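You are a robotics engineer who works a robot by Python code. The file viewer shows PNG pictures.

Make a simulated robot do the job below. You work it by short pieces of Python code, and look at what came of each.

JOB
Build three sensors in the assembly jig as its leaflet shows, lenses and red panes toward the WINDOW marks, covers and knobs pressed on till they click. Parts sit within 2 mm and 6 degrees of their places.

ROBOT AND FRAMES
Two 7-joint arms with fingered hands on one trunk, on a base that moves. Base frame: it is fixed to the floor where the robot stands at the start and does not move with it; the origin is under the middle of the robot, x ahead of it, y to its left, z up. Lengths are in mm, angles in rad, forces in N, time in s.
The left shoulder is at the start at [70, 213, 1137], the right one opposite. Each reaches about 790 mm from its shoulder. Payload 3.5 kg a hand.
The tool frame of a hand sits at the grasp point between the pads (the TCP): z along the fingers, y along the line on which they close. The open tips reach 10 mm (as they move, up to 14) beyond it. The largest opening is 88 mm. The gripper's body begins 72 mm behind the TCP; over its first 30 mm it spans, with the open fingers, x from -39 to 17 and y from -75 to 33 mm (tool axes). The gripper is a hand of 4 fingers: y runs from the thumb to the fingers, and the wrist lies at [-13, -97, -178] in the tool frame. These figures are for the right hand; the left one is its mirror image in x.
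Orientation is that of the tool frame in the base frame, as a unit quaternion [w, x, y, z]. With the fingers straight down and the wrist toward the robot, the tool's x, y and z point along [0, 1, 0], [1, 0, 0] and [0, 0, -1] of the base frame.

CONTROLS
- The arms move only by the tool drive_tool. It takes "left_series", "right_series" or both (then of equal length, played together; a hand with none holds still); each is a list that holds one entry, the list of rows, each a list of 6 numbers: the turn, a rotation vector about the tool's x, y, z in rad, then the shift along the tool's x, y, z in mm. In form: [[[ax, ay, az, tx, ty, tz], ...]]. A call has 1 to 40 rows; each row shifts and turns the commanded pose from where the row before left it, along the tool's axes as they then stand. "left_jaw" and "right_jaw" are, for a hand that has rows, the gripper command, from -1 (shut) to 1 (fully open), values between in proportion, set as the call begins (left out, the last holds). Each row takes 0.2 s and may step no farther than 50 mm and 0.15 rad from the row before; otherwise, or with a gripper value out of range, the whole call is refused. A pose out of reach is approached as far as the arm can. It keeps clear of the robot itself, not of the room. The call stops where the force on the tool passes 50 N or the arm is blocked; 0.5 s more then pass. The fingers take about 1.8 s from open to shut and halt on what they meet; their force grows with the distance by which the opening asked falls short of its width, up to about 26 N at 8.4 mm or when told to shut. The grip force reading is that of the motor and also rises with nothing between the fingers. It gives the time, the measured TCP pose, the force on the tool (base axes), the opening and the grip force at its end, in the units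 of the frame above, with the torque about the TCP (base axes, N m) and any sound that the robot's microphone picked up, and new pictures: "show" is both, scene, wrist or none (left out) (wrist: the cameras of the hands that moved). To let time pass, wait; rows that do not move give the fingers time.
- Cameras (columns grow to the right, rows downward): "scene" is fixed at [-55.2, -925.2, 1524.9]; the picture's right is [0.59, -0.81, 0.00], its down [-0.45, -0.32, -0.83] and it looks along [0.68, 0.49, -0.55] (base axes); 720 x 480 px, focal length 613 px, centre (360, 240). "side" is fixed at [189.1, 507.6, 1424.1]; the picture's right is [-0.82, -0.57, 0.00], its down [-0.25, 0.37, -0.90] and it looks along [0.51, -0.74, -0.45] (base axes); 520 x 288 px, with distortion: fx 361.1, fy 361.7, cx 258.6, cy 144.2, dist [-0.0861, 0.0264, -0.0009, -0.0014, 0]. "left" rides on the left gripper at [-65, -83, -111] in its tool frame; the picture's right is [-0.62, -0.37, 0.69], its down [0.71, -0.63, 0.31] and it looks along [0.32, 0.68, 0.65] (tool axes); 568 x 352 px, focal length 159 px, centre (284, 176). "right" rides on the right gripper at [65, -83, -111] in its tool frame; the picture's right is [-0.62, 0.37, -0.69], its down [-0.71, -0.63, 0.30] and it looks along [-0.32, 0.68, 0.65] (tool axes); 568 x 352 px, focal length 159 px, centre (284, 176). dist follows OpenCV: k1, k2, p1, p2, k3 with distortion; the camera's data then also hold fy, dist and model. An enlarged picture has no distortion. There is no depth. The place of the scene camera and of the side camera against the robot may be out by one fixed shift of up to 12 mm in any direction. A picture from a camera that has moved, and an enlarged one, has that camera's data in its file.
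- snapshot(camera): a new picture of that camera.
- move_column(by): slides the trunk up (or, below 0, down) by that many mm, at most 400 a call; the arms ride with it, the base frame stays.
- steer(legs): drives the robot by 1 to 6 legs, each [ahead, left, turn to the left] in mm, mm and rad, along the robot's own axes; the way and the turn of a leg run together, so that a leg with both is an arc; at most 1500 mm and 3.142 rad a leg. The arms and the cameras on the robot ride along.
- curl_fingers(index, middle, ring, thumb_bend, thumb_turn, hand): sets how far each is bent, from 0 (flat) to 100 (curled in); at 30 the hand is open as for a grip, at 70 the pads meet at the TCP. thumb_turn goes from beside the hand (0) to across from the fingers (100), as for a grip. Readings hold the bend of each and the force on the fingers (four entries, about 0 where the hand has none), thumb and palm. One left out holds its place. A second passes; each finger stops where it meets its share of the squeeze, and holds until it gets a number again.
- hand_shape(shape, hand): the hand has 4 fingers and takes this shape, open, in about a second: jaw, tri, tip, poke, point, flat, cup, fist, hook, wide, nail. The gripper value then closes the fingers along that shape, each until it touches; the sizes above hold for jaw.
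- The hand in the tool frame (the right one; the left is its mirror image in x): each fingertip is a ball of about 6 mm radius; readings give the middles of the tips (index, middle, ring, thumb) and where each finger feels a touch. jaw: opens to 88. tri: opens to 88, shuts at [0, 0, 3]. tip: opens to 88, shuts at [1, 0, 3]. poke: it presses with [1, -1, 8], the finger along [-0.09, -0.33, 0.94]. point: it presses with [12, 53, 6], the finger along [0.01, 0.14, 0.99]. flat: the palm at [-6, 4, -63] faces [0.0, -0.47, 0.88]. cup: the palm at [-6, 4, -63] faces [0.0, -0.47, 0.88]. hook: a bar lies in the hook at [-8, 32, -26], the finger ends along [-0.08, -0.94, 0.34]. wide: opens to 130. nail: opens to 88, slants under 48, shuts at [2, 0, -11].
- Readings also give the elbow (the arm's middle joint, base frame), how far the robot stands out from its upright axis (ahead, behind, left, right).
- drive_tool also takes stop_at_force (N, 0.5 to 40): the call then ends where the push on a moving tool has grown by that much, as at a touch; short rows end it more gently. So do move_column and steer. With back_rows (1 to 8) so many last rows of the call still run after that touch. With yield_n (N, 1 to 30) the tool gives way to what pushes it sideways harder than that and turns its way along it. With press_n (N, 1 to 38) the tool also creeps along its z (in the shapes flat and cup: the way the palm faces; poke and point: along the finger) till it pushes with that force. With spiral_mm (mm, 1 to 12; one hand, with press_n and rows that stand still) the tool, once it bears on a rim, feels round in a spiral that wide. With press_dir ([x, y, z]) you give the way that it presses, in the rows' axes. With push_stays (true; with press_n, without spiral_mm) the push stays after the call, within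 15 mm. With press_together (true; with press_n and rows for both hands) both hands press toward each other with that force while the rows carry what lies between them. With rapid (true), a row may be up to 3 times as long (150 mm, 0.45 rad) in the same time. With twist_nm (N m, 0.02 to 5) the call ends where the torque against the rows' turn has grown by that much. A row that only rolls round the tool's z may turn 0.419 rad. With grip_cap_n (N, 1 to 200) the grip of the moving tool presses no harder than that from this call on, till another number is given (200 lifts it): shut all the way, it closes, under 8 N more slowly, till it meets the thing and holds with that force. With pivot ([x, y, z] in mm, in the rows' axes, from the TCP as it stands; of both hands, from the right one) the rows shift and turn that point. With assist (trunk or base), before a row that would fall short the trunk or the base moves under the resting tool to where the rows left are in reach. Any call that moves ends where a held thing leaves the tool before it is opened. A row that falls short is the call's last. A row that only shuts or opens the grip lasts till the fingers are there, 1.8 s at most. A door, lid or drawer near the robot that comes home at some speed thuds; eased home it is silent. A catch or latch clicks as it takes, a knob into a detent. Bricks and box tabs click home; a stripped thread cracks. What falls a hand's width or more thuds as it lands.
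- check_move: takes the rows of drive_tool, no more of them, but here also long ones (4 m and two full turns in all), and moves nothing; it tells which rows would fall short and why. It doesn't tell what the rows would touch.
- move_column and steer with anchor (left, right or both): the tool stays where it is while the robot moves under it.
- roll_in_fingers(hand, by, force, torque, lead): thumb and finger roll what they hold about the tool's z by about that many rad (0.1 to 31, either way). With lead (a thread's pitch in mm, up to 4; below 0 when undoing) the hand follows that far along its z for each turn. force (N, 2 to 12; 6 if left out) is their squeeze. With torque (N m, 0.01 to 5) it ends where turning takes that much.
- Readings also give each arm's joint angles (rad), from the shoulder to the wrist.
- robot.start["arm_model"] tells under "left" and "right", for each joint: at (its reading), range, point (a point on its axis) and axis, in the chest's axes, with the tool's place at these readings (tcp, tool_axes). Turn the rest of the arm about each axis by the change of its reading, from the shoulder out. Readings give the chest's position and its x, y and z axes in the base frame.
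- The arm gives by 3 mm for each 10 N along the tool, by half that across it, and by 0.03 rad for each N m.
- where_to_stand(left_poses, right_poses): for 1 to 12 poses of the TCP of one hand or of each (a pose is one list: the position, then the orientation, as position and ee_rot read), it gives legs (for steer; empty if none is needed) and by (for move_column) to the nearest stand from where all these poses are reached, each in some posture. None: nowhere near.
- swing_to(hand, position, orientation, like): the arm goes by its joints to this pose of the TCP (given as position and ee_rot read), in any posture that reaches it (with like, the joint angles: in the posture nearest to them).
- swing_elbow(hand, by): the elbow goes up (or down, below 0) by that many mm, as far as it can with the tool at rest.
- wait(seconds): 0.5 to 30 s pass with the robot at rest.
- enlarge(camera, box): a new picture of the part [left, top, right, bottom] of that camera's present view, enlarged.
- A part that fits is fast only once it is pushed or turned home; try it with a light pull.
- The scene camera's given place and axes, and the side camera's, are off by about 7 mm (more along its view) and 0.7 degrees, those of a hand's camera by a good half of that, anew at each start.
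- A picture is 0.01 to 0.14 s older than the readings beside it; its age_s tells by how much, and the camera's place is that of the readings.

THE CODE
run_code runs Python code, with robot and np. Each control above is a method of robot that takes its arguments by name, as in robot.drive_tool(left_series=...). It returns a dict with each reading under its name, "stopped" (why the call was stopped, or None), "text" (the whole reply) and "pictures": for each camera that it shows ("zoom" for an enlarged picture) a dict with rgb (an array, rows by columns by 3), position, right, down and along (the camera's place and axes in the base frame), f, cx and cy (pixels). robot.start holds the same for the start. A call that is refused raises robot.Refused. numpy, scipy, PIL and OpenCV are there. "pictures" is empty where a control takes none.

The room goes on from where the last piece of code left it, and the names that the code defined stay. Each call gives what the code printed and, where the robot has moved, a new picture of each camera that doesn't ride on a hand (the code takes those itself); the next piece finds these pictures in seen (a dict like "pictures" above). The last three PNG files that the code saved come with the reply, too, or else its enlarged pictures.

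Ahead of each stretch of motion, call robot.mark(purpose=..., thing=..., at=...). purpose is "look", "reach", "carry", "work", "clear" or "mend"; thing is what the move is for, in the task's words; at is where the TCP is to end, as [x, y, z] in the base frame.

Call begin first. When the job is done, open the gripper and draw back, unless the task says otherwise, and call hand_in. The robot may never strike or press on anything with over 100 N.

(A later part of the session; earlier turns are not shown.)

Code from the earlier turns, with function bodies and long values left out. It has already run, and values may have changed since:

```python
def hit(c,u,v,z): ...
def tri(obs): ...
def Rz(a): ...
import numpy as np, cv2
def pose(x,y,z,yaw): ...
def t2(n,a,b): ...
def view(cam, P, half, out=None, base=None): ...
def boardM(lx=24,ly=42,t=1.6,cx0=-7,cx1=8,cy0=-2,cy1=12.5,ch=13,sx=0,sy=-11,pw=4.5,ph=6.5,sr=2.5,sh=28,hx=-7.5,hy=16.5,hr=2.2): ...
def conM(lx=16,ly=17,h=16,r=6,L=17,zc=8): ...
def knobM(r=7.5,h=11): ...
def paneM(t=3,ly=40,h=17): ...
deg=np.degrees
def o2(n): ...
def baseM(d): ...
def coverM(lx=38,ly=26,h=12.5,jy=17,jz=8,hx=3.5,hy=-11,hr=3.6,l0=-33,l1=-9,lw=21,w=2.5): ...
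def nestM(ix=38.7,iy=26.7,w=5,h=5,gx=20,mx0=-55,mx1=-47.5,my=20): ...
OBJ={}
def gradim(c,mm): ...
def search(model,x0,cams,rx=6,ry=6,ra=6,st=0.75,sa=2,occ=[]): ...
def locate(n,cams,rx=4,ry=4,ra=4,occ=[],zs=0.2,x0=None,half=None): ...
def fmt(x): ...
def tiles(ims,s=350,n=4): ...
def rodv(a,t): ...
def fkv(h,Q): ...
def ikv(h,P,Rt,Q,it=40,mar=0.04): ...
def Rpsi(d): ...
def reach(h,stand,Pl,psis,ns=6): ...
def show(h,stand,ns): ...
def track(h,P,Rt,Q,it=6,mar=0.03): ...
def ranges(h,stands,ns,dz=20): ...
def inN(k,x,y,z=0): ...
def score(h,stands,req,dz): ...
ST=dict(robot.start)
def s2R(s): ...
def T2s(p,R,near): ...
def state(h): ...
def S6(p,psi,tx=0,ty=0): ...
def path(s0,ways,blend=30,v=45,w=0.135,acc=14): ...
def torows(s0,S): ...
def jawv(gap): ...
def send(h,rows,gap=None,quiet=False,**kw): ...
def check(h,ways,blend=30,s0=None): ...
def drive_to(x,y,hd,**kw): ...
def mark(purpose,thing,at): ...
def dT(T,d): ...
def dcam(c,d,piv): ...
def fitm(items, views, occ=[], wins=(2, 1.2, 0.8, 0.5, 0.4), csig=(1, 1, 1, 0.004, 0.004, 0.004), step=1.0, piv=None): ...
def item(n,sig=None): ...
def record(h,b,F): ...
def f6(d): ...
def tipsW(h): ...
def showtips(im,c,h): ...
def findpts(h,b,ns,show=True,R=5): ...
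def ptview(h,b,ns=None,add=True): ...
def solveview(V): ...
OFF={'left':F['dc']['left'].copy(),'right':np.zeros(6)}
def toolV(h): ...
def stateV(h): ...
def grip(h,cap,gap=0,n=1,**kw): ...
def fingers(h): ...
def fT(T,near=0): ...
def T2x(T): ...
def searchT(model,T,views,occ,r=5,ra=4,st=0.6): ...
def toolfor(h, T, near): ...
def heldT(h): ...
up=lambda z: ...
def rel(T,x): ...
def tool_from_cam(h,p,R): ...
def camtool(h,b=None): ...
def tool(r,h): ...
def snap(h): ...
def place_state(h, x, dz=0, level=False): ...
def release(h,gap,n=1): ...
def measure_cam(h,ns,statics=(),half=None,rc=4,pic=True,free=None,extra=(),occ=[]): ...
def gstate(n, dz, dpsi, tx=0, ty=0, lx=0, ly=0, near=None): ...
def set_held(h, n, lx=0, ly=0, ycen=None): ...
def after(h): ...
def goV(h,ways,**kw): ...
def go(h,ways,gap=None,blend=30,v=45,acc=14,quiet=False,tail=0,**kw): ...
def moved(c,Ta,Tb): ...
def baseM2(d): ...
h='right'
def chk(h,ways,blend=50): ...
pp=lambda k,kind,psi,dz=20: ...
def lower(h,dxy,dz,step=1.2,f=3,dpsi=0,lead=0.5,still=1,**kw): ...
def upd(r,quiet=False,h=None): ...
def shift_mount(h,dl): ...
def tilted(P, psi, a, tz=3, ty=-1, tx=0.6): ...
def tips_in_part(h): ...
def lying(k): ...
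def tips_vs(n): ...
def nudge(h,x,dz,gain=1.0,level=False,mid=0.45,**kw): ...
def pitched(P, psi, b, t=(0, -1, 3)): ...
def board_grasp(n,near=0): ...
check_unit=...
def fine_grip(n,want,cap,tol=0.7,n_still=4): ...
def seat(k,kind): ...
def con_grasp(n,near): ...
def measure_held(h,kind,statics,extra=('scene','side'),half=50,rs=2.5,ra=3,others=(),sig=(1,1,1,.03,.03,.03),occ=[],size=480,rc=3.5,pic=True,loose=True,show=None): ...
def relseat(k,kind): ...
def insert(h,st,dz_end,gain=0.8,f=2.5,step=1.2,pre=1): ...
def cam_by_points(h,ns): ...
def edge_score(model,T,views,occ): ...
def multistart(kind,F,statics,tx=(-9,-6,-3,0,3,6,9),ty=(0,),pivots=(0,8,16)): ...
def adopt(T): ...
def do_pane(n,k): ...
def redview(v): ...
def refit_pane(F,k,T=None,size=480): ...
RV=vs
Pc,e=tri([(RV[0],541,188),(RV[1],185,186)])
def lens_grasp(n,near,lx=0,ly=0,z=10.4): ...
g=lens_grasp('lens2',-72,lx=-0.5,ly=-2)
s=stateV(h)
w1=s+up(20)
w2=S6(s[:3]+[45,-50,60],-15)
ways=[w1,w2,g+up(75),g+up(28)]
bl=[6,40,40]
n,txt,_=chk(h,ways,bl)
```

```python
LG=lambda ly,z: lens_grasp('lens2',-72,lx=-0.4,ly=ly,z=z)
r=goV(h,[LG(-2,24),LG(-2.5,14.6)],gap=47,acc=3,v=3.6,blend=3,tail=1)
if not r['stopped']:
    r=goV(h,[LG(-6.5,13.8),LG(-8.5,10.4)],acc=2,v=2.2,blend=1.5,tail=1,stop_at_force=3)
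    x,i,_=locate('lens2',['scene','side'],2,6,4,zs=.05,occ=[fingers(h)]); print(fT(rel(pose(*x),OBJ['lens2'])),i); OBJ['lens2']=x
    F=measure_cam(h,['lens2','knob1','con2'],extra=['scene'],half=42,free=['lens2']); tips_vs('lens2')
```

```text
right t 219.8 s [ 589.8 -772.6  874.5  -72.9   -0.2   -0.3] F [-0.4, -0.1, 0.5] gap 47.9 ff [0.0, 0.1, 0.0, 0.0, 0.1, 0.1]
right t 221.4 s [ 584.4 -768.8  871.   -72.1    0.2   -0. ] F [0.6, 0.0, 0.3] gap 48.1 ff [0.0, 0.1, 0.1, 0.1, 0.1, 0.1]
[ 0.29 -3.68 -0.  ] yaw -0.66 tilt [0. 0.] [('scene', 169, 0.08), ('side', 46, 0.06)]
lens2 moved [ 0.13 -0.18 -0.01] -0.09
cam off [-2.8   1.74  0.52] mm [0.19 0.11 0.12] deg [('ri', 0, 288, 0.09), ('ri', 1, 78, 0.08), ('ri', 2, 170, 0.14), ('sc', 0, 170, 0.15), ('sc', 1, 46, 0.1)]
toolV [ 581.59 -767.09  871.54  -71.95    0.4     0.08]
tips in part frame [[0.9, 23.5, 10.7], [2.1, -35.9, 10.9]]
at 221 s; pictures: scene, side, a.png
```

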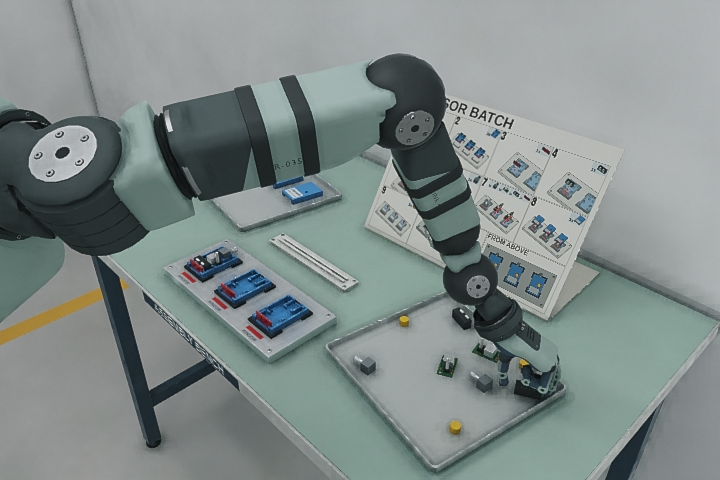

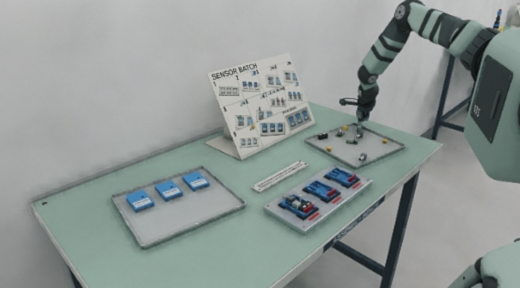

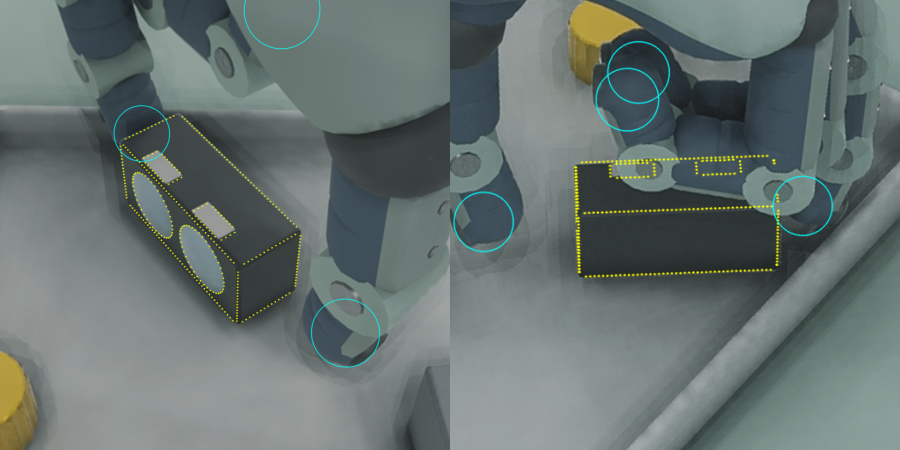

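```python
def fine_grip(n,want,cap,tol=0.7,n_still=4,cen=None):
    p,R=toolV(h); T=pose(*OBJ[n]); tp=((np.array(ST[h+'_fingertips'])@R.T+p-T[0])@T[1])[[0,3]].mean(0)
    e=np.array(want,float)-tp; print('pinch error',-e); Tv=p.copy()
    if abs(e[1])<2: e[1]=0
    d=T[1]@e
    if np.abs(e).max()>tol: goV(h,[stateV(h)+np.r_[d,0,0,0]],acc=3,quiet=True); Tv=p+d
    r=grip(h,cap,n=n_still); OFF[h][:3]=Tv-tool(ST,h)[0]; set_held(h,n,want[0],want[1] if cen is None else cen); return r
r=fine_grip('lens2',[0.1,-6,10.0],5,n_still=11,cen=-1.0)
def carry(kind,k,dz,statics,lift=70,v=38,via=None,ra=6):
    st=seat(k,kind); t=toolfor(h,pose(*st),80); s=stateV(h); mark('carry',{'lens':'lens block','board':'circuit board','con':'connector'}[kind],t)
    ways=[s+up(lift)]+(via or [])+[t+up(55),t+up(dz)]; bl=[35]+[80]*len(via or [])+[25]
    n,txt,_=chk(h,ways,bl); print(n,txt)
    if txt!='every row is in reach': return
    r=goV(h,ways,blend=bl,v=v,acc=9,tail=3); print(r['right_fingertips'],r['right_elbow'])
    if r['stopped']: return
    F=measure_held(h,kind,statics,ra=ra,sig=(1.5,1.5,1.5,.08,.08,.08)); relseat(k,kind); tips_in_part(h); return F
SS=['base2','nest2','pane5']; F=carry('lens',2,20,SS)
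```

```text
pinch error [ 1.43 -0.22  0.79]
right t 225.1 s [ 585.3 -767.8  870.1  -72.     0.1   -0. ] F [0.12, -0.05, 0.0] gap 32.2 ff [4.6, 0.1, 0.0, 0.0, 4.7, 0.0]
tips [[0.0, 22.3, 4.4], [-6.5, -2.4, -48.7], [-20.6, -5.6, -53.0], [0.3, -24.3, 2.9]]
predicted in hand [ 0.17  0.   13.23]
25 every row is in reach
right t 231.6 s [ 474.4 -377.4  907.3   80.2   -0.2   -0. ] F [-0.3, 0.2, 1.0] gap 32.2 ff [4.7, 0.0, 0.1, 0.0, 4.7, 0.0]
[[0.0, 22.3, 4.4], [-6.5, -2.4, -48.7], [-20.6, -5.6, -53.0], [0.3, -24.3, 2.9]] [452.1, -563.2, 1362.5]
pane5 moved [-0.12 -0.34]
cam off [-0.81  0.36  0.4 ] mm [-0.02  0.07  0.12] deg fit [('ri', 0, 247, 0.06), ('ri', 1, 543, 0.07), ('sc', 0, 240, 0.1), ('sc', 1, 697, 0.07), ('si', 0, 206, 0.15), ('si', 1, 682, 0.08)]
in hand [ 0.22 -0.69 13.37] change [ 0.05 -0.69  0.14] [ 1.    0.32 -0.99]
rel [ 1.04 -0.95 20.46] yaw 0.68 tilt [0.25 1.11]
tips in part: index [ 0.11 22.85  9.33] thumb [ -0.06 -23.77  10.1 ] bend [55.0, 99.0, 100.0, 54.0, 100.0]
at 232 s; pictures: scene, side, a.png
```

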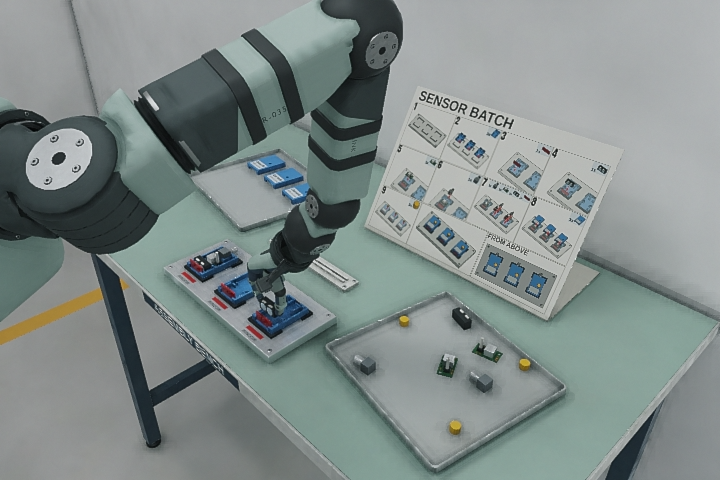

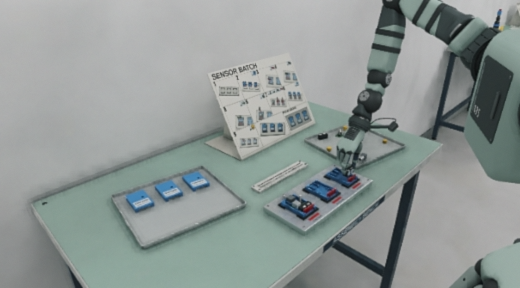

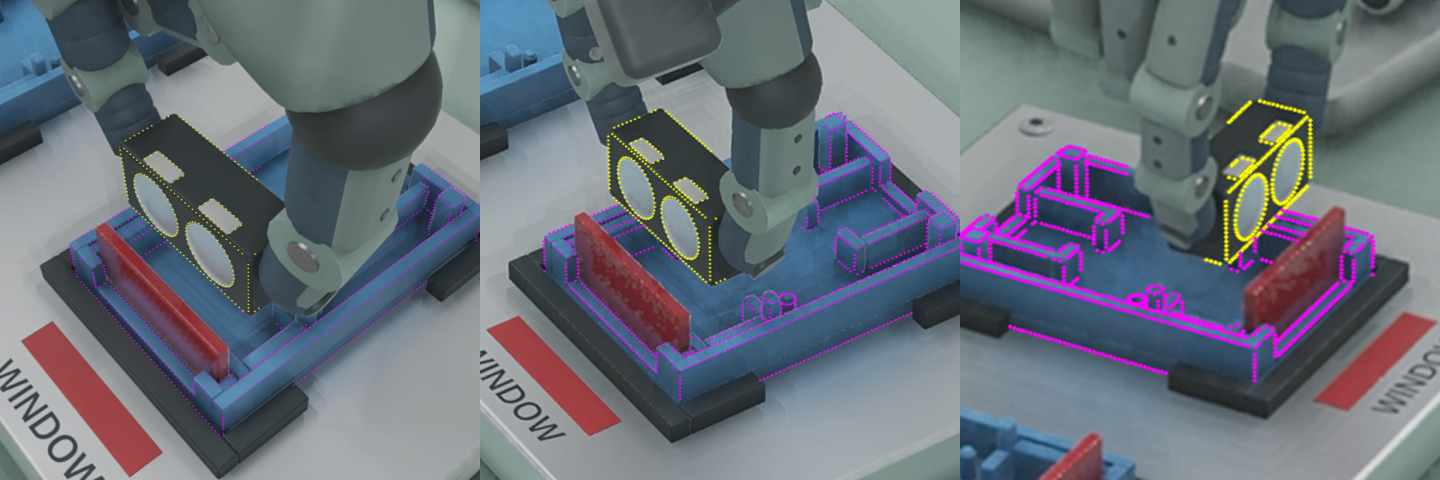

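```python
def settle_in(kind,k,statics,dz1,dz_end,tol=0.75,step=1.2):
    nudge(h,seat(k,kind),dz1,0.9,level=True,tail=2)
    F=measure_held(h,kind,statics,rs=1.5,ra=2); after(h); e=relseat(k,kind)
    if np.abs(e[0][:2]).max()>tol or abs(deg(T2x(e)[3]))>2: return F,False
    s,r=insert(h,seat(k,kind),dz_end,gain=0.75,step=step,pre=int(np.abs(e[0][:2]).max()>0.4))
    F=measure_held(h,kind,statics,rs=1.5,ra=2,sig=(1,1,1.5,.06,.06,.04)); print('got',stateV(h)-s); relseat(k,kind); return F,True
F,ok=settle_in('lens',2,SS,8.0,2.2)
```

```text
cmd [ -0.85   0.79 -12.45  -0.68   1.04  -0.46]
pane5 moved [ 0.32 -0.08]
cam off [-1.92 -0.09  0.22] mm [-0.12  0.    0.  ] deg fit [('ri', 0, 213, 0.05), ('ri', 1, 456, 0.06), ('sc', 0, 188, 0.07), ('sc', 1, 633, 0.07), ('si', 0, 155, 0.09), ('si', 1, 620, 0.09)]
in hand [ 0.46 -0.79 13.46] change [ 0.24 -0.1   0.1 ] [-0.11  0.86  0.17]
got [ -1.03   1.47 -12.39  -0.54   1.14  -0.67] excess [-0.18  0.68  0.05  0.15  0.1  -0.22]
rel [-0.43  0.48  7.96] yaw -0.05 tilt [ 0.66 -0.24]
cmd [ 0.34 -0.55 -5.76  0.05  0.    0.  ]
right t 234.7 s [ 475.6 -376.7  889.5   79.7    0.9   -0.6] F [-0.4, -0.6, 1.7] gap 32.1 ff [4.7, 0.0, 0.0, 0.1, 5.9, 0.0]
pane5 moved [-0.47 -0.43]
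cam off [-2.51  0.68  0.33] mm [-0.14 -0.    0.04] deg fit [('ri', 0, 180, 0.04), ('ri', 1, 385, 0.06), ('sc', 0, 163, 0.11), ('sc', 1, 620, 0.07), ('si', 0, 141, 0.11), ('si', 1, 580, 0.09)]
in hand [ 0.81 -0.87 13.48] change [ 0.35 -0.08  0.02] [0.11 0.69 0.32]
got [ 0.52 -0.4  -5.52 -0.06 -0.14  0.05]
rel [-0.1   0.21  2.4 ] yaw -0.44 tilt [1.38 0.01]
at 235 s; pictures: scene, side, a.png
```

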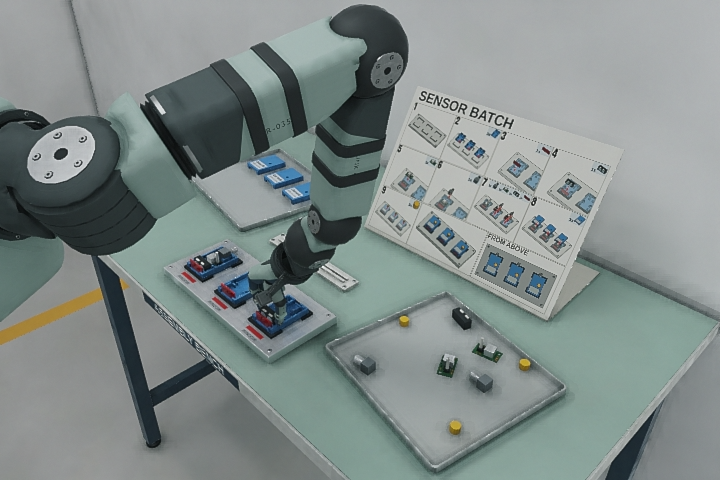

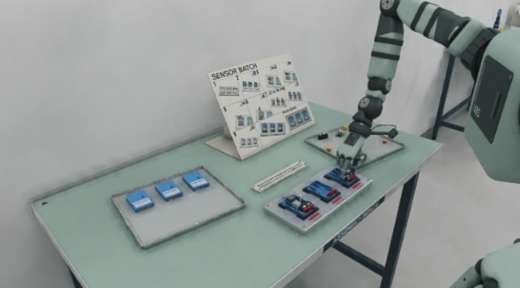

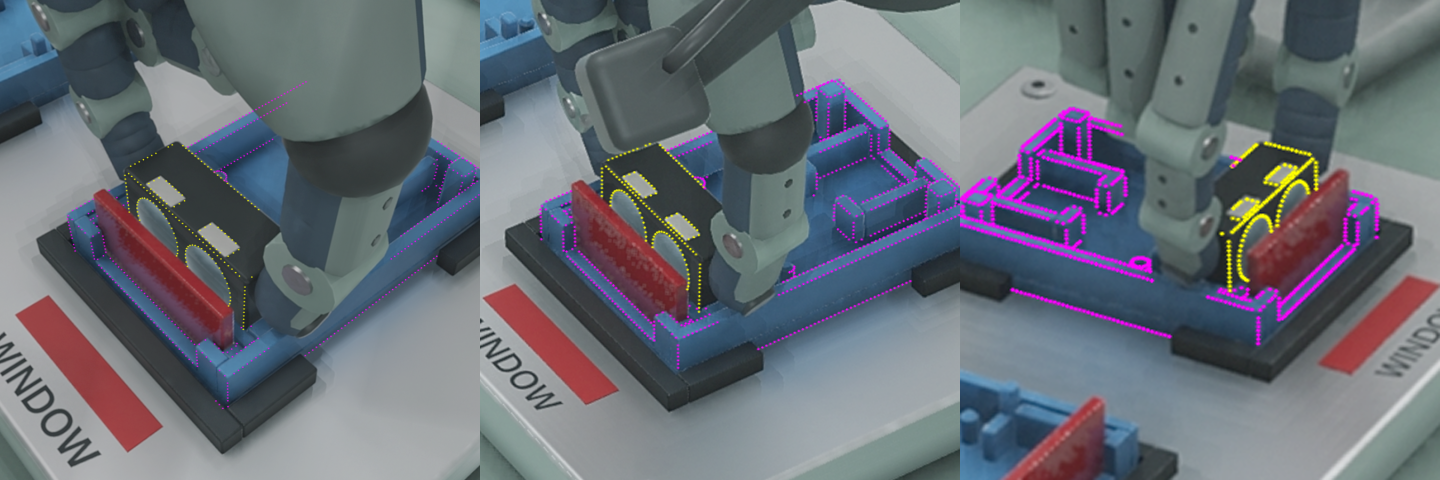

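```python
OBJ['lens5']=seat(2,'lens')
g=lens_grasp('lens1',-119,z=10.0); s=stateV(h); ways=[s+up(65),g+up(80),g+up(22)]; bl=[35,45]
n,txt,_=chk(h,ways,bl); print(n,txt)
if txt=='every row is in reach':
    mark('clear','lens block',s+up(40)); release(h,41)
    mark('reach','lens block',g)
    r=goV(h,ways,blend=bl,acc=11,tail=2,gap=47); print(r['right_joint angles'],r['right_elbow'])
    F=check_unit(2,['pane5','lens5'])
    F=measure_cam(h,['lens1','knob1','board2','board0'],extra=['scene','side'],half=45); print(stateV(h)-g)
```

```text
31 every row is in reach
right t 236.2 s [ 475.8 -376.6  889.    79.7    1.    -0.6] F [-0.19, -0.16, 0.05] gap 41.5 ff [0.0, 0.0, 0.0, 0.1, 0.0, 0.1]
right t 243.2 s [ 671.3 -621.4  892.3 -118.6    0.3    0.4] F [-0.3, 0.9, -0.7] gap 47.1 ff [0.1, 0.1, 0.0, 0.0, 0.0, 0.0]
[1.581, 0.372, -0.072, 0.784, 0.892, -0.915, 1.34] [493.3, -458.1, 1234.7]
base2 [0.57 0.03 0.29] yaw 0.02 tilt [0.01 0.  ]
pane5 [ 0.23 -0.64 -0.24] yaw -0.04 tilt [-0.82  0.37]
lens5 [-0.86  0.12 -0.22] yaw 0.01 tilt [1.32 0.24]
cam off [-3.63  2.59 -0.12] mm [0.   0.13 0.1 ] deg [('ri', 0, 270, 0.08), ('ri', 2, 85, 0.05), ('ri', 1, 78, 0.08), ('ri', 2, 207, 0.06), ('sc', 0, 195, 0.14), ('sc', 2, 124, 0.14), ('si', 0, 180, 0.1)]
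toolV [ 667.68 -618.78  892.2  -118.53    0.32    0.57]
[ 0.5   2.25 21.35  0.53  0.32  0.57]
at 243 s; pictures: scene, side, b.png, a.png
```

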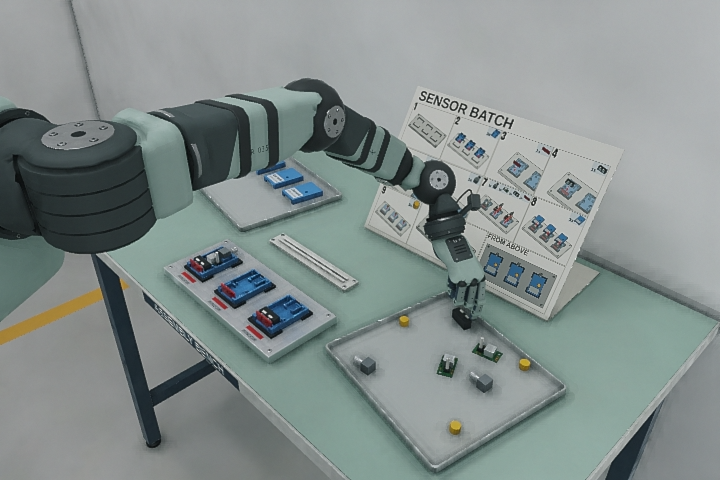

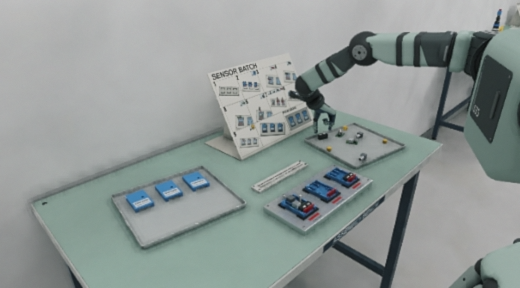

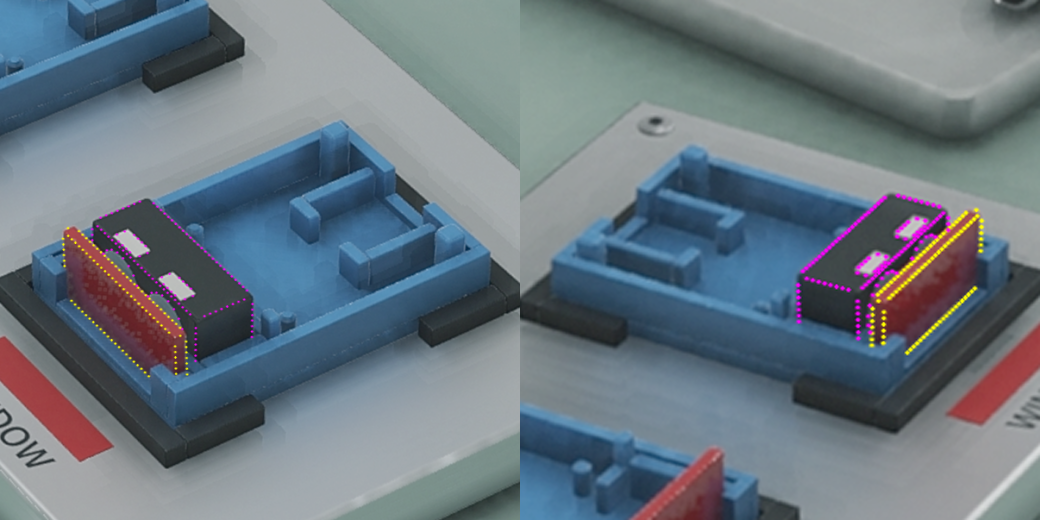

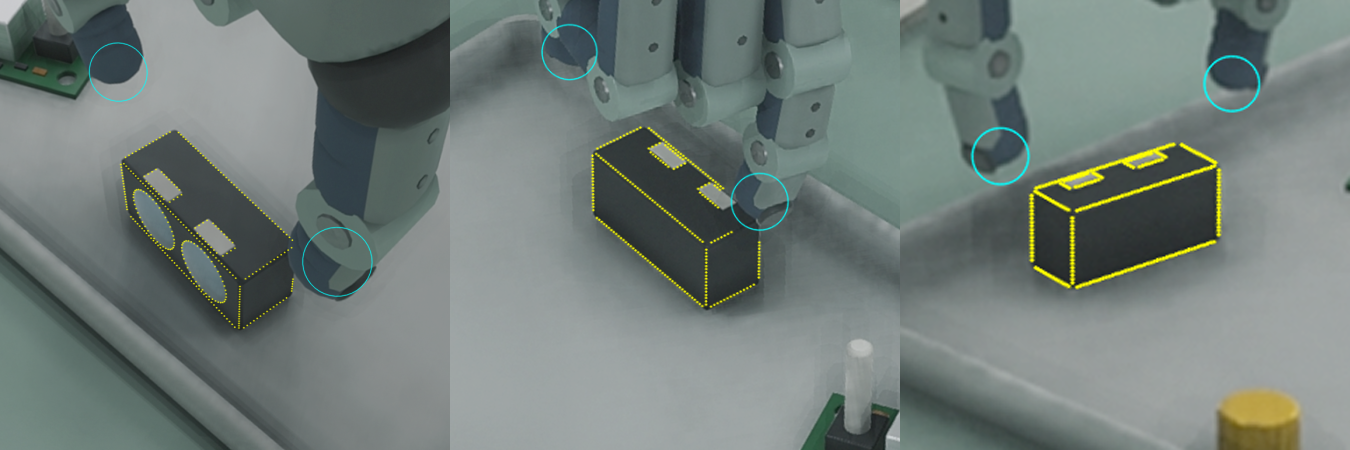

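```python
off=OFF[h].copy(); r=goV(h,[g+up(11),g],acc=5,v=8,blend=5,tail=2); OFF[h]=off
F=measure_cam(h,['lens1','knob1','board2'],half=32,pic=False); tips_vs('lens1')
r=fine_grip('lens1',[0.0,-1.0,10.0],5,tol=1.0,n_still=10)
SS=['base1','nest1','pane4']; F=carry('lens',1,20,SS)
```

```text
right t 244.6 s [ 669.5 -621.9  869.5 -119.2   -0.2   -0.4] F [-0.8, -1.0, 0.4] gap 47.1 ff [0.0, 0.0, 0.0, 0.0, 0.1, 0.0]
cam off [-2.22  0.33  0.35] mm [0.02 0.25 0.16] deg [('ri', 0, 276, 0.06), ('ri', 1, 78, 0.1), ('ri', 2, 209, 0.09)]
toolV [ 667.24 -621.59  869.81 -119.03   -0.22   -0.17]
tips in part frame [[-0.7, 29.5, 7.5], [0.5, -29.6, 8.4]]
pinch error [-0.1   0.91 -2.04]
right t 248.1 s [ 669.8 -622.8  873.4 -119.2   -0.3   -0.4] F [-0.1, 0.09, -0.03] gap 32.3 ff [4.7, 0.1, 0.0, 0.1, 4.7, 0.1]
tips [[0.7, 21.9, 4.6], [-7.2, -1.3, -47.4], [-20.7, -5.0, -53.1], [0.3, -23.5, 2.9]]
predicted in hand [-0.35  0.2  14.  ]
31 every row is in reach
right t 255.2 s [ 493.8 -279.1  908.7   79.     0.6    0.5] F [-0.1, -0.1, -0.5] gap 30.9 ff [4.8, 0.1, 0.1, 0.0, 4.8, 0.0]
[[0.2, 22.3, 4.4], [-7.2, -1.3, -47.4], [-21.3, -4.9, -53.8], [0.3, -23.5, 2.9]] [476.6, -475.4, 1358.1]
pane4 moved [-0.01  0.45]
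cam off [-2.23  0.25  0.22] mm [-0.08 -0.1   0.04] deg fit [('ri', 0, 226, 0.06), ('ri', 1, 504, 0.06), ('sc', 0, 215, 0.09), ('sc', 1, 752, 0.08), ('si', 0, 214, 0.11), ('si', 1, 701, 0.12)]
in hand [-0.93  0.04 15.45] change [-0.57 -0.16  1.45] [ 0.73  0.5  -0.46]
rel [ 1.68 -0.45 19.55] yaw 0.19 tilt [0.49 0.4 ]
tips in part: index [-0.89 22.12 11.36] thumb [ -1.49 -23.69  12.22] bend [54.0, 99.0, 100.0, 55.0, 100.0]
at 255 s; pictures: scene, side, a.png
```

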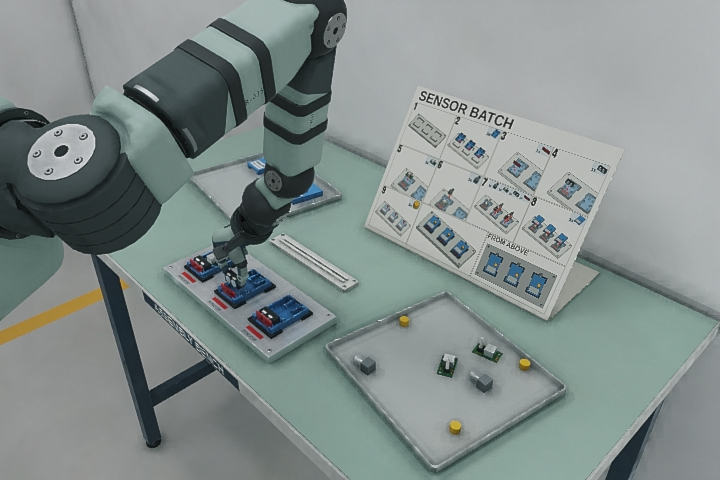

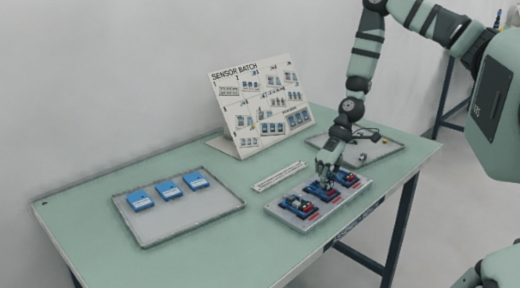

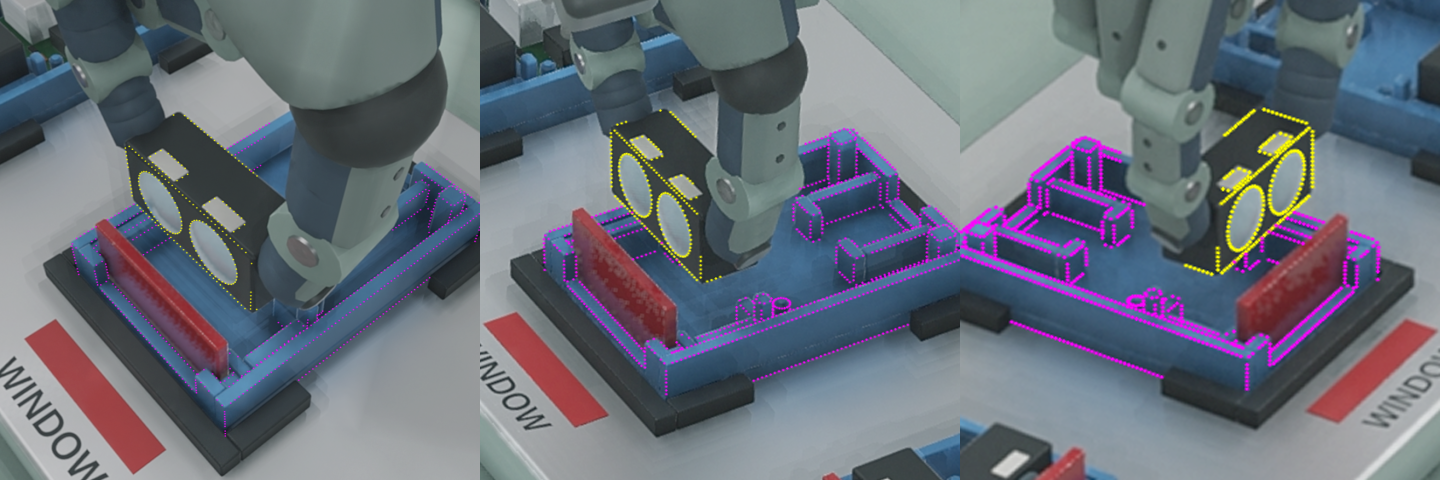

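```python
F,ok=settle_in('lens',1,SS,8.0,0.4)
```

```text
cmd [ -1.55   0.61 -11.56  -0.19   0.3   -0.56]
pane4 moved [0.37 0.27]
cam off [-2.08  1.06  0.7 ] mm [-0.08  0.04  0.14] deg fit [('ri', 0, 235, 0.06), ('ri', 1, 433, 0.06), ('sc', 0, 184, 0.06), ('sc', 1, 695, 0.07), ('si', 0, 185, 0.09), ('si', 1, 647, 0.1)]
in hand [-0.58 -0.07 15.21] change [ 0.34 -0.1  -0.24] [-1.18  0.5   0.46]
got [ -1.53   0.44 -10.57   0.03  -0.19  -0.49] excess [ 0.02 -0.17  0.99  0.22 -0.49  0.07]
rel [-0.12 -0.42  9.25] yaw -0.23 tilt [ 0.47 -0.69]
cmd [ 0.19  0.39 -8.85  0.23  0.    0.  ]
right t 258.8 s [ 491.7 -277.9  888.5   78.9    0.4   -0.1] F [1.2, 0.0, 0.3] gap 33.3 ff [5.0, 0.1, 0.0, 0.0, 5.7, 0.0]
base1 moved [-0.79 -0.02]
pane4 moved [-1.03 -0.  ]
cam off [-2.01  0.04  1.17] mm [-0.11  0.03  0.12] deg fit [('ri', 0, 156, 0.08), ('ri', 1, 401, 0.05), ('sc', 0, 132, 0.06), ('sc', 1, 642, 0.07), ('si', 0, 136, 0.13), ('si', 1, 585, 0.12)]
in hand [ 0.09 -0.36 15.03] change [ 0.67 -0.29 -0.18] [0.62 0.37 1.49]
got [-0.42  0.62 -8.7  -0.    0.02  0.02]
rel [-0.55 -0.1   0.68] yaw -1.51 tilt [ 0.87 -0.11]
at 259 s; pictures: scene, side, a.png
```

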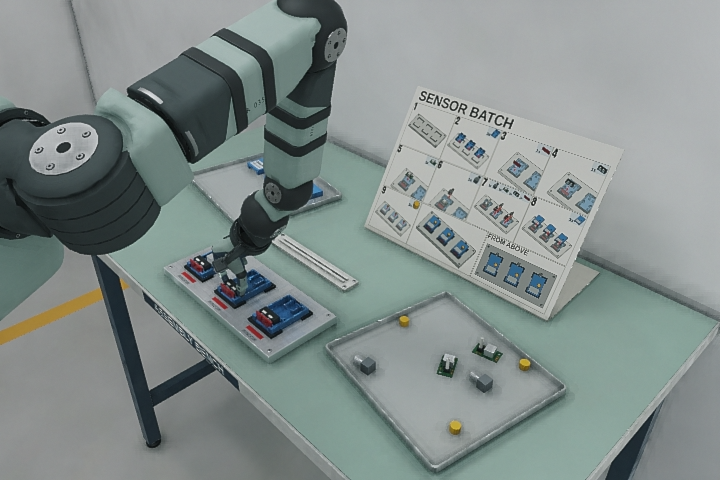

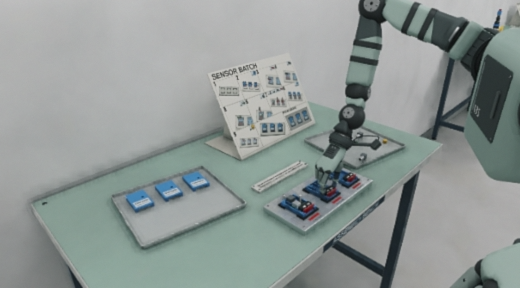

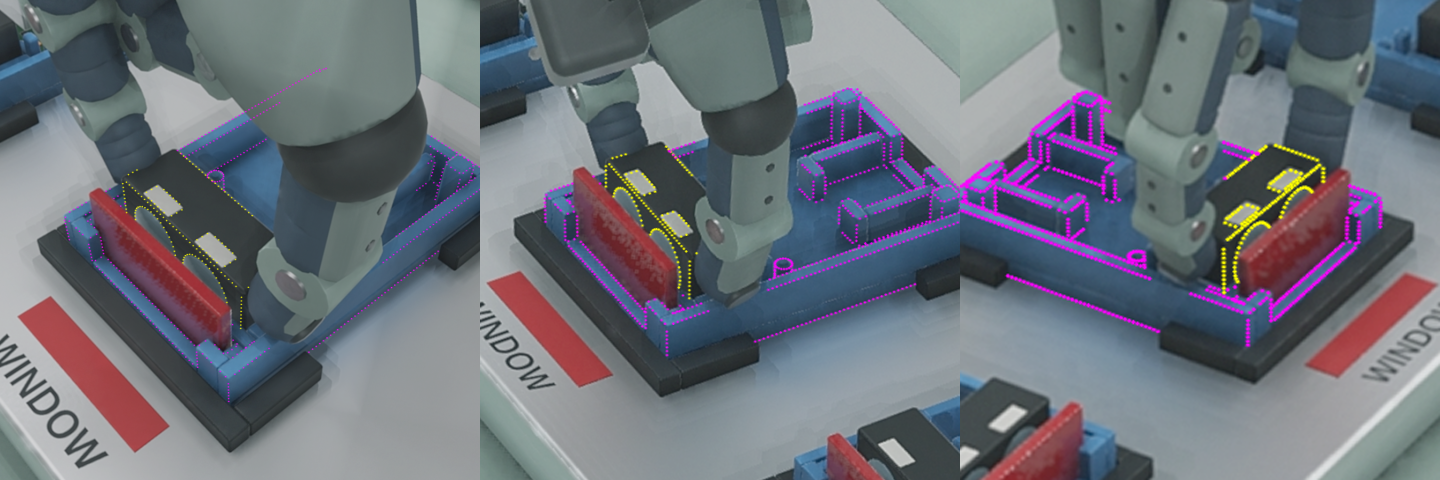

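```python
OBJ['lens4']=seat(1,'lens')
def board_grasp(n,near=0):
    o=OBJ[n]; psi=deg(o[3])+90; psi+=360*round((near-psi)/360); return pitched(o[:3]+Rz(o[3])@[1.8,-1.2,9.7],psi,5.5,(0,-0.5,3))
g=board_grasp('board0',16); s=stateV(h); ways=[s+up(65),g+up(80),g+up(27)]; bl=[35,40]
n,txt,_=chk(h,ways,bl); print(n,txt)
if txt=='every row is in reach':
    mark('clear','lens block',s+up(40)); release(h,41)
    mark('reach','circuit board',g)
    r=goV(h,[ways[0]]+ways[1:],blend=bl,acc=11,tail=2); print(r['right_joint angles'],r['right_elbow'])
    F=check_unit(1,['pane4','lens4'])
    x,i,_=locate('board0',['scene','side'],1.5,1.5,2,zs=.1,occ=[fingers(h)]); print(fmt(x),i); OBJ['board0']=x
    F=measure_cam(h,['board0','knob0','con1','board2'],extra=['scene','side'],half=45); print(stateV(h)-g)
```

```text
14 every row is in reach
right t 260.3 s [ 491.6 -277.8  888.3   78.9    0.4   -0.1] F [-0.15, 0.03, -0.04] gap 39.8 ff [0.0, 0.1, 0.0, 0.1, 0.1, 0.0]
right t 264.6 s [ 570.5 -653.1  895.3   16.5   -1.3    5.3] F [-0.6, 0.3, 0.7] gap 39.7 ff [0.0, 0.0, 0.0, 0.0, 0.0, 0.0]
[2.47, 1.038, -0.672, 1.751, -0.353, 0.019, -1.077] [383.6, -663.5, 1348.8]
base1 [-0.3   0.42  0.23] yaw -0.25 tilt [-0.01  0.  ]
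pane4 [ 0.29  0.36 -0.3 ] yaw -0.63 tilt [-0.47  1.32]
lens4 [-0.58  0.1  -0.24] yaw -0.89 tilt [1.28 0.1 ]
[ 565.14 -650.75  857.57] -74.0 [('scene', 305, 0.11), ('side', 398, 0.1)]
cam off [-3.17  0.92  0.2 ] mm [ 0.02 -0.12  0.05] deg [('ri', 0, 389, 0.1), ('ri', 3, 80, 0.1), ('ri', 1, 78, 0.06), ('ri', 2, 137, 0.08), ('ri', 3, 234, 0.13), ('sc', 0, 306, 0.09), ('sc', 3, 70, 0.12), ('si', 0, 395, 0.11), ('si', 3, 70, 0.11)]
toolV [ 567.37 -652.22  895.5    16.55   -1.3     5.14]
[ 1.92  0.48 25.26  0.53  0.22 -0.15]
at 265 s; pictures: scene, side, b.png, a.png
```

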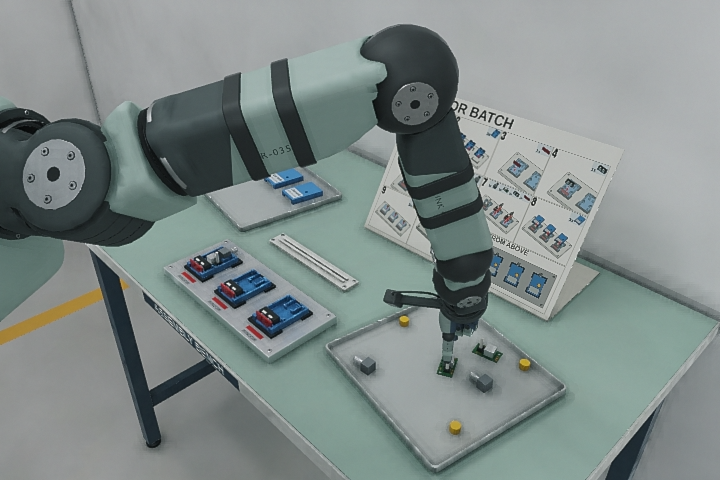

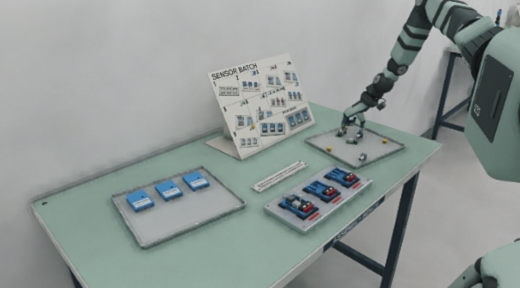

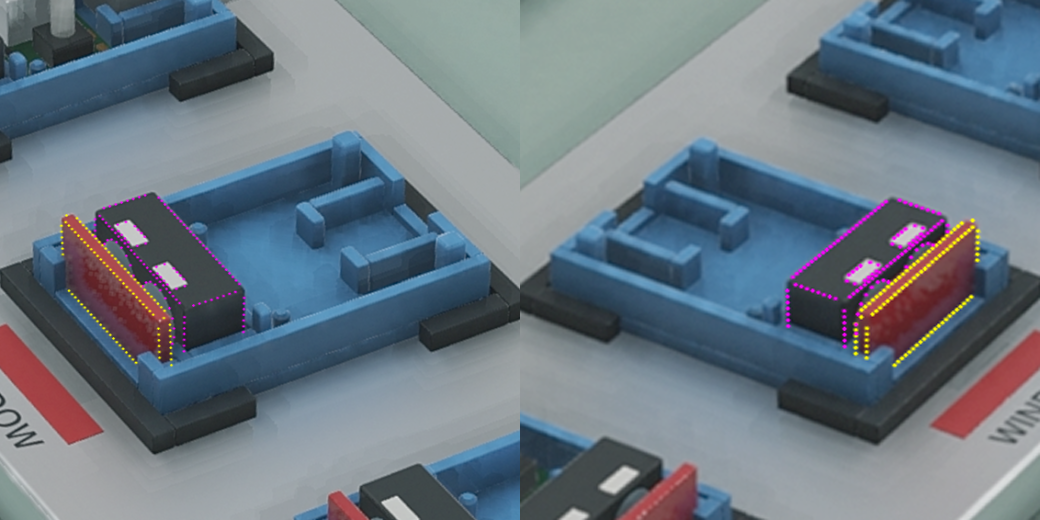

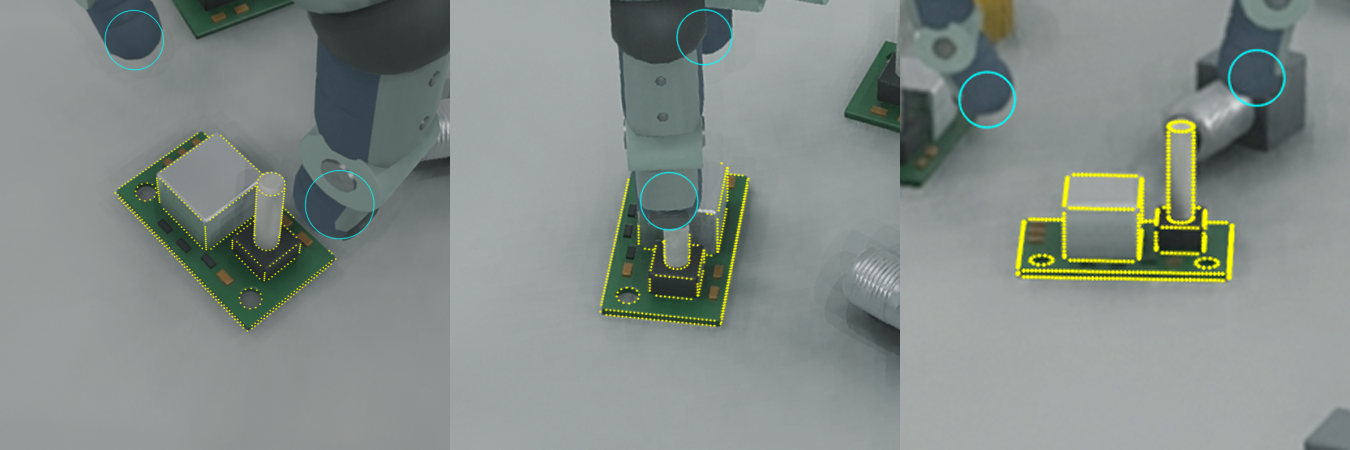

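```python
def fine_grip(n,want,cap,tol=0.7,n_still=4,cen=None):
    p,R=toolV(h); T=pose(*OBJ[n]); tp=((np.array(ST[h+'_fingertips'])@R.T+p-T[0])@T[1])[[0,3]].mean(0)
    e=np.array(want,float)-tp; print('pinch error',-e); Tv=p.copy()
    if abs(e[1])<2: e[1]=0
    if e[2]>0: e[2]*=0.3
    d=T[1]@e
    if np.abs(e).max()>tol: goV(h,[stateV(h)+np.r_[d*[.8,.8,1],0,0,0]],acc=3,quiet=True); Tv=p+d
    r=grip(h,cap,n=n_still); OFF[h][:3]=Tv-tool(ST,h)[0]; set_held(h,n,want[0],want[1] if cen is None else cen); return r
g=board_grasp('board0',16)
off=OFF[h].copy(); r=goV(h,[g+up(14),g+up(.4)],acc=5,v=8,blend=5,tail=2,gap=36); OFF[h]=off
F=measure_cam(h,['board0','knob0','con1'],half=32,extra=['side'],pic=False); tips_vs('board0')
r=fine_grip('board0',[1.8,-1.5,9.7],5,tol=0.8,n_still=10,cen=-2.4); print(r['right_touch'])
SS=['base1','nest1','pane4','lens4']; F=carry('board',1,19,SS,lift=65)
```

```text
right t 266.1 s [ 567.7 -653.7  870.1   15.9   -1.2    5.3] F [0.1, 0.0, 0.6] gap 35.2 ff [0.0, 0.1, 0.1, 0.1, 0.0, 0.0]
cam off [-2.76  1.33 -0.13] mm [ 0.11 -0.02  0.14] deg [('ri', 0, 299, 0.1), ('ri', 1, 78, 0.08), ('ri', 2, 134, 0.08), ('si', 0, 373, 0.09)]
toolV [ 564.94 -652.4   869.98   16.05   -1.15    5.29]
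tips in part frame [[2.0, 22.8, 6.8], [1.4, -24.9, 11.5]]
pinch error [-0.14  0.44 -0.56]
right t 269.1 s [ 567.6 -654.2  870.4   15.9   -1.2    5.3] F [0.1, 0.01, 0.06] gap 22.1 ff [4.7, 0.1, 0.1, 0.0, 4.6, 0.1]
tips [[-0.1, 16.8, 2.8], [-7.1, -2.1, -47.8], [-21.5, -5.6, -53.0], [-0.9, -17.2, 2.5]]
predicted in hand [ 1.45  2.19 12.31]
[[-0.2, 13.1, 4.2], None, None, [-0.2, -11.7, 2.3]]
13 every row is in reach
right t 273.9 s [ 518.8 -284.8  904.    78.7   -5.8    1.2] F [-0.6, 0.1, -0.4] gap 19.8 ff [3.2, 0.1, 0.1, 0.1, 3.1, 0.0]
[[-0.1, 16.8, 2.8], [-6.8, -2.6, -44.6], [-20.8, -4.9, -51.1], [-0.2, -16.5, 2.9]] [478.1, -453.4, 1368.6]
pane4 moved [0.02 0.46]
lens4 moved [0.34 0.01]
cam off [-2.41  0.48  0.16] mm [0.08 0.01 0.01] deg fit [('ri', 0, 226, 0.06), ('ri', 1, 682, 0.07), ('sc', 0, 221, 0.13), ('sc', 1, 619, 0.07), ('si', 0, 260, 0.12), ('si', 1, 548, 0.11)]
in hand [ 0.39  2.16 12.12] change [-1.06 -0.03 -0.19] [ 0.28 -0.65 -1.92]
rel [ 3.39 -0.36 17.98] yaw 1.60 tilt [-0.79  0.71]
tips in part: index [ 1.12 15.39  7.96] thumb [  0.16 -17.77  10.85] bend [59.0, 97.0, 99.0, 62.0, 100.0]
at 274 s; pictures: scene, side, a.png
```

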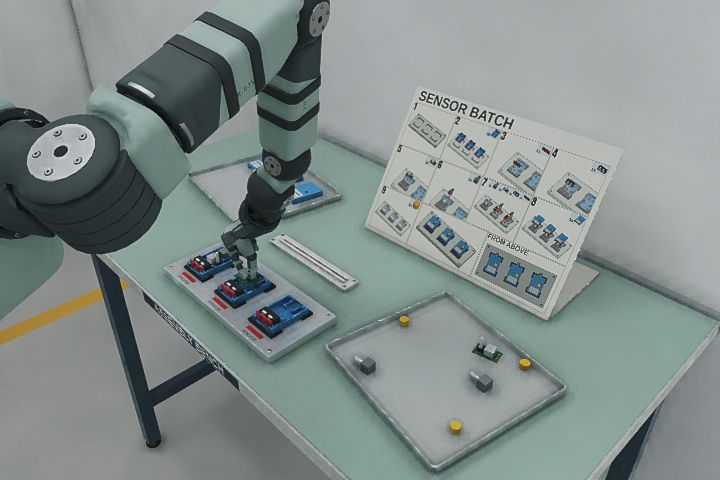

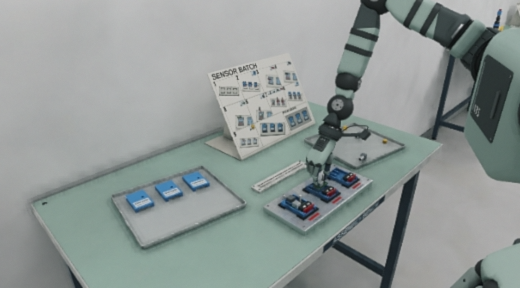

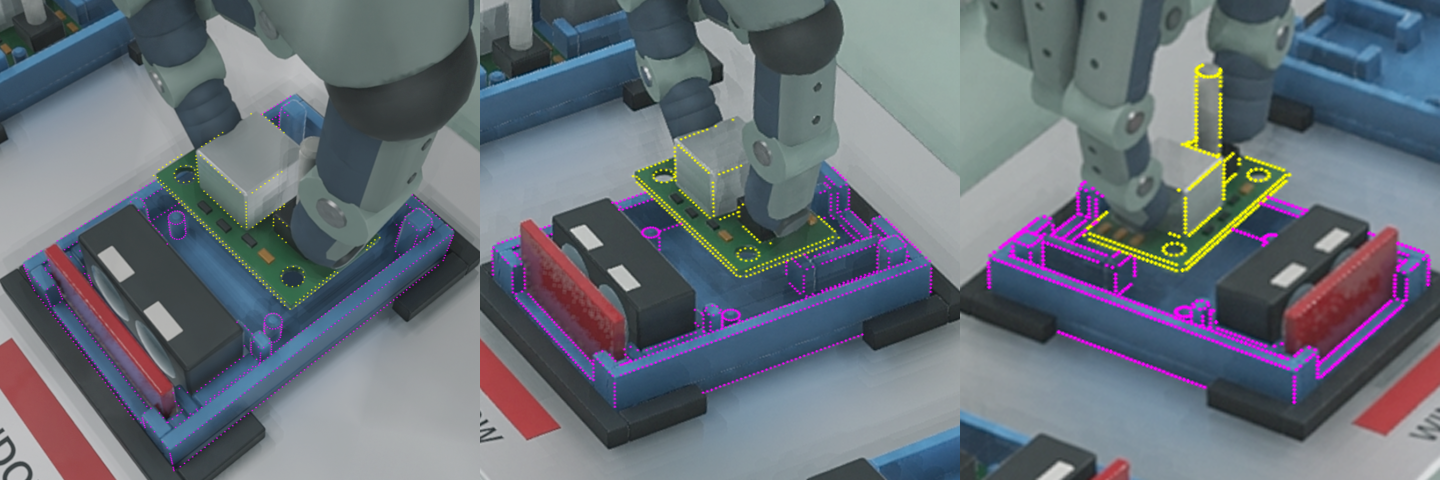

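```python
print(h, SS)
F,ok=settle_in('board',1,SS,7.8,2.6,step=1.0)
print(ok)
print(fingers(h))
```

```text
right ['base1', 'nest1', 'pane4', 'lens4']
cmd [ -2.84   0.72 -10.2   -1.55   0.9    0.78]
cam off [-2.61  0.16  0.82] mm [ 0.12 -0.06  0.09] deg fit [('ri', 0, 218, 0.11), ('ri', 1, 585, 0.06), ('sc', 0, 183, 0.09), ('sc', 1, 555, 0.08), ('si', 0, 203, 0.09), ('si', 1, 500, 0.13)]
in hand [ 0.37  1.92 12.52] change [-0.02 -0.24  0.4 ] [ 1.47 -0.04 -2.65]
got [ -2.74   0.59 -10.05  -1.29   0.82   0.75] excess [ 0.1  -0.13  0.15  0.26 -0.08 -0.03]
rel [ 0.48 -0.39  7.58] yaw 2.95 tilt [0.18 1.5 ]
False
([('caps', array([ 1.2, 16.7,  3. ]), array([  1.2,  20.7, -15. ]), 7.5), ('caps', array([  1.2,  20.7, -15. ]), array([  1.2,  24.7, -42. ]), 10.5), ('caps', array([ -0.2, -16.5,   2.9]), array([ -0.2, -20.5, -15.1]), 7.5), ('caps', array([ -0.2, -20.5, -15.1]), array([ -0.2, -24.5, -42.1]), 10.5)], (array([ 513.6 , -283.73,  894.08]), array([[-0.98,  0.22, -0.03],
       [ 0.22,  0.97, -0.09],
       [ 0.01, -0.09, -1.  ]])))
at 275 s; pictures: scene, side, a.png
```

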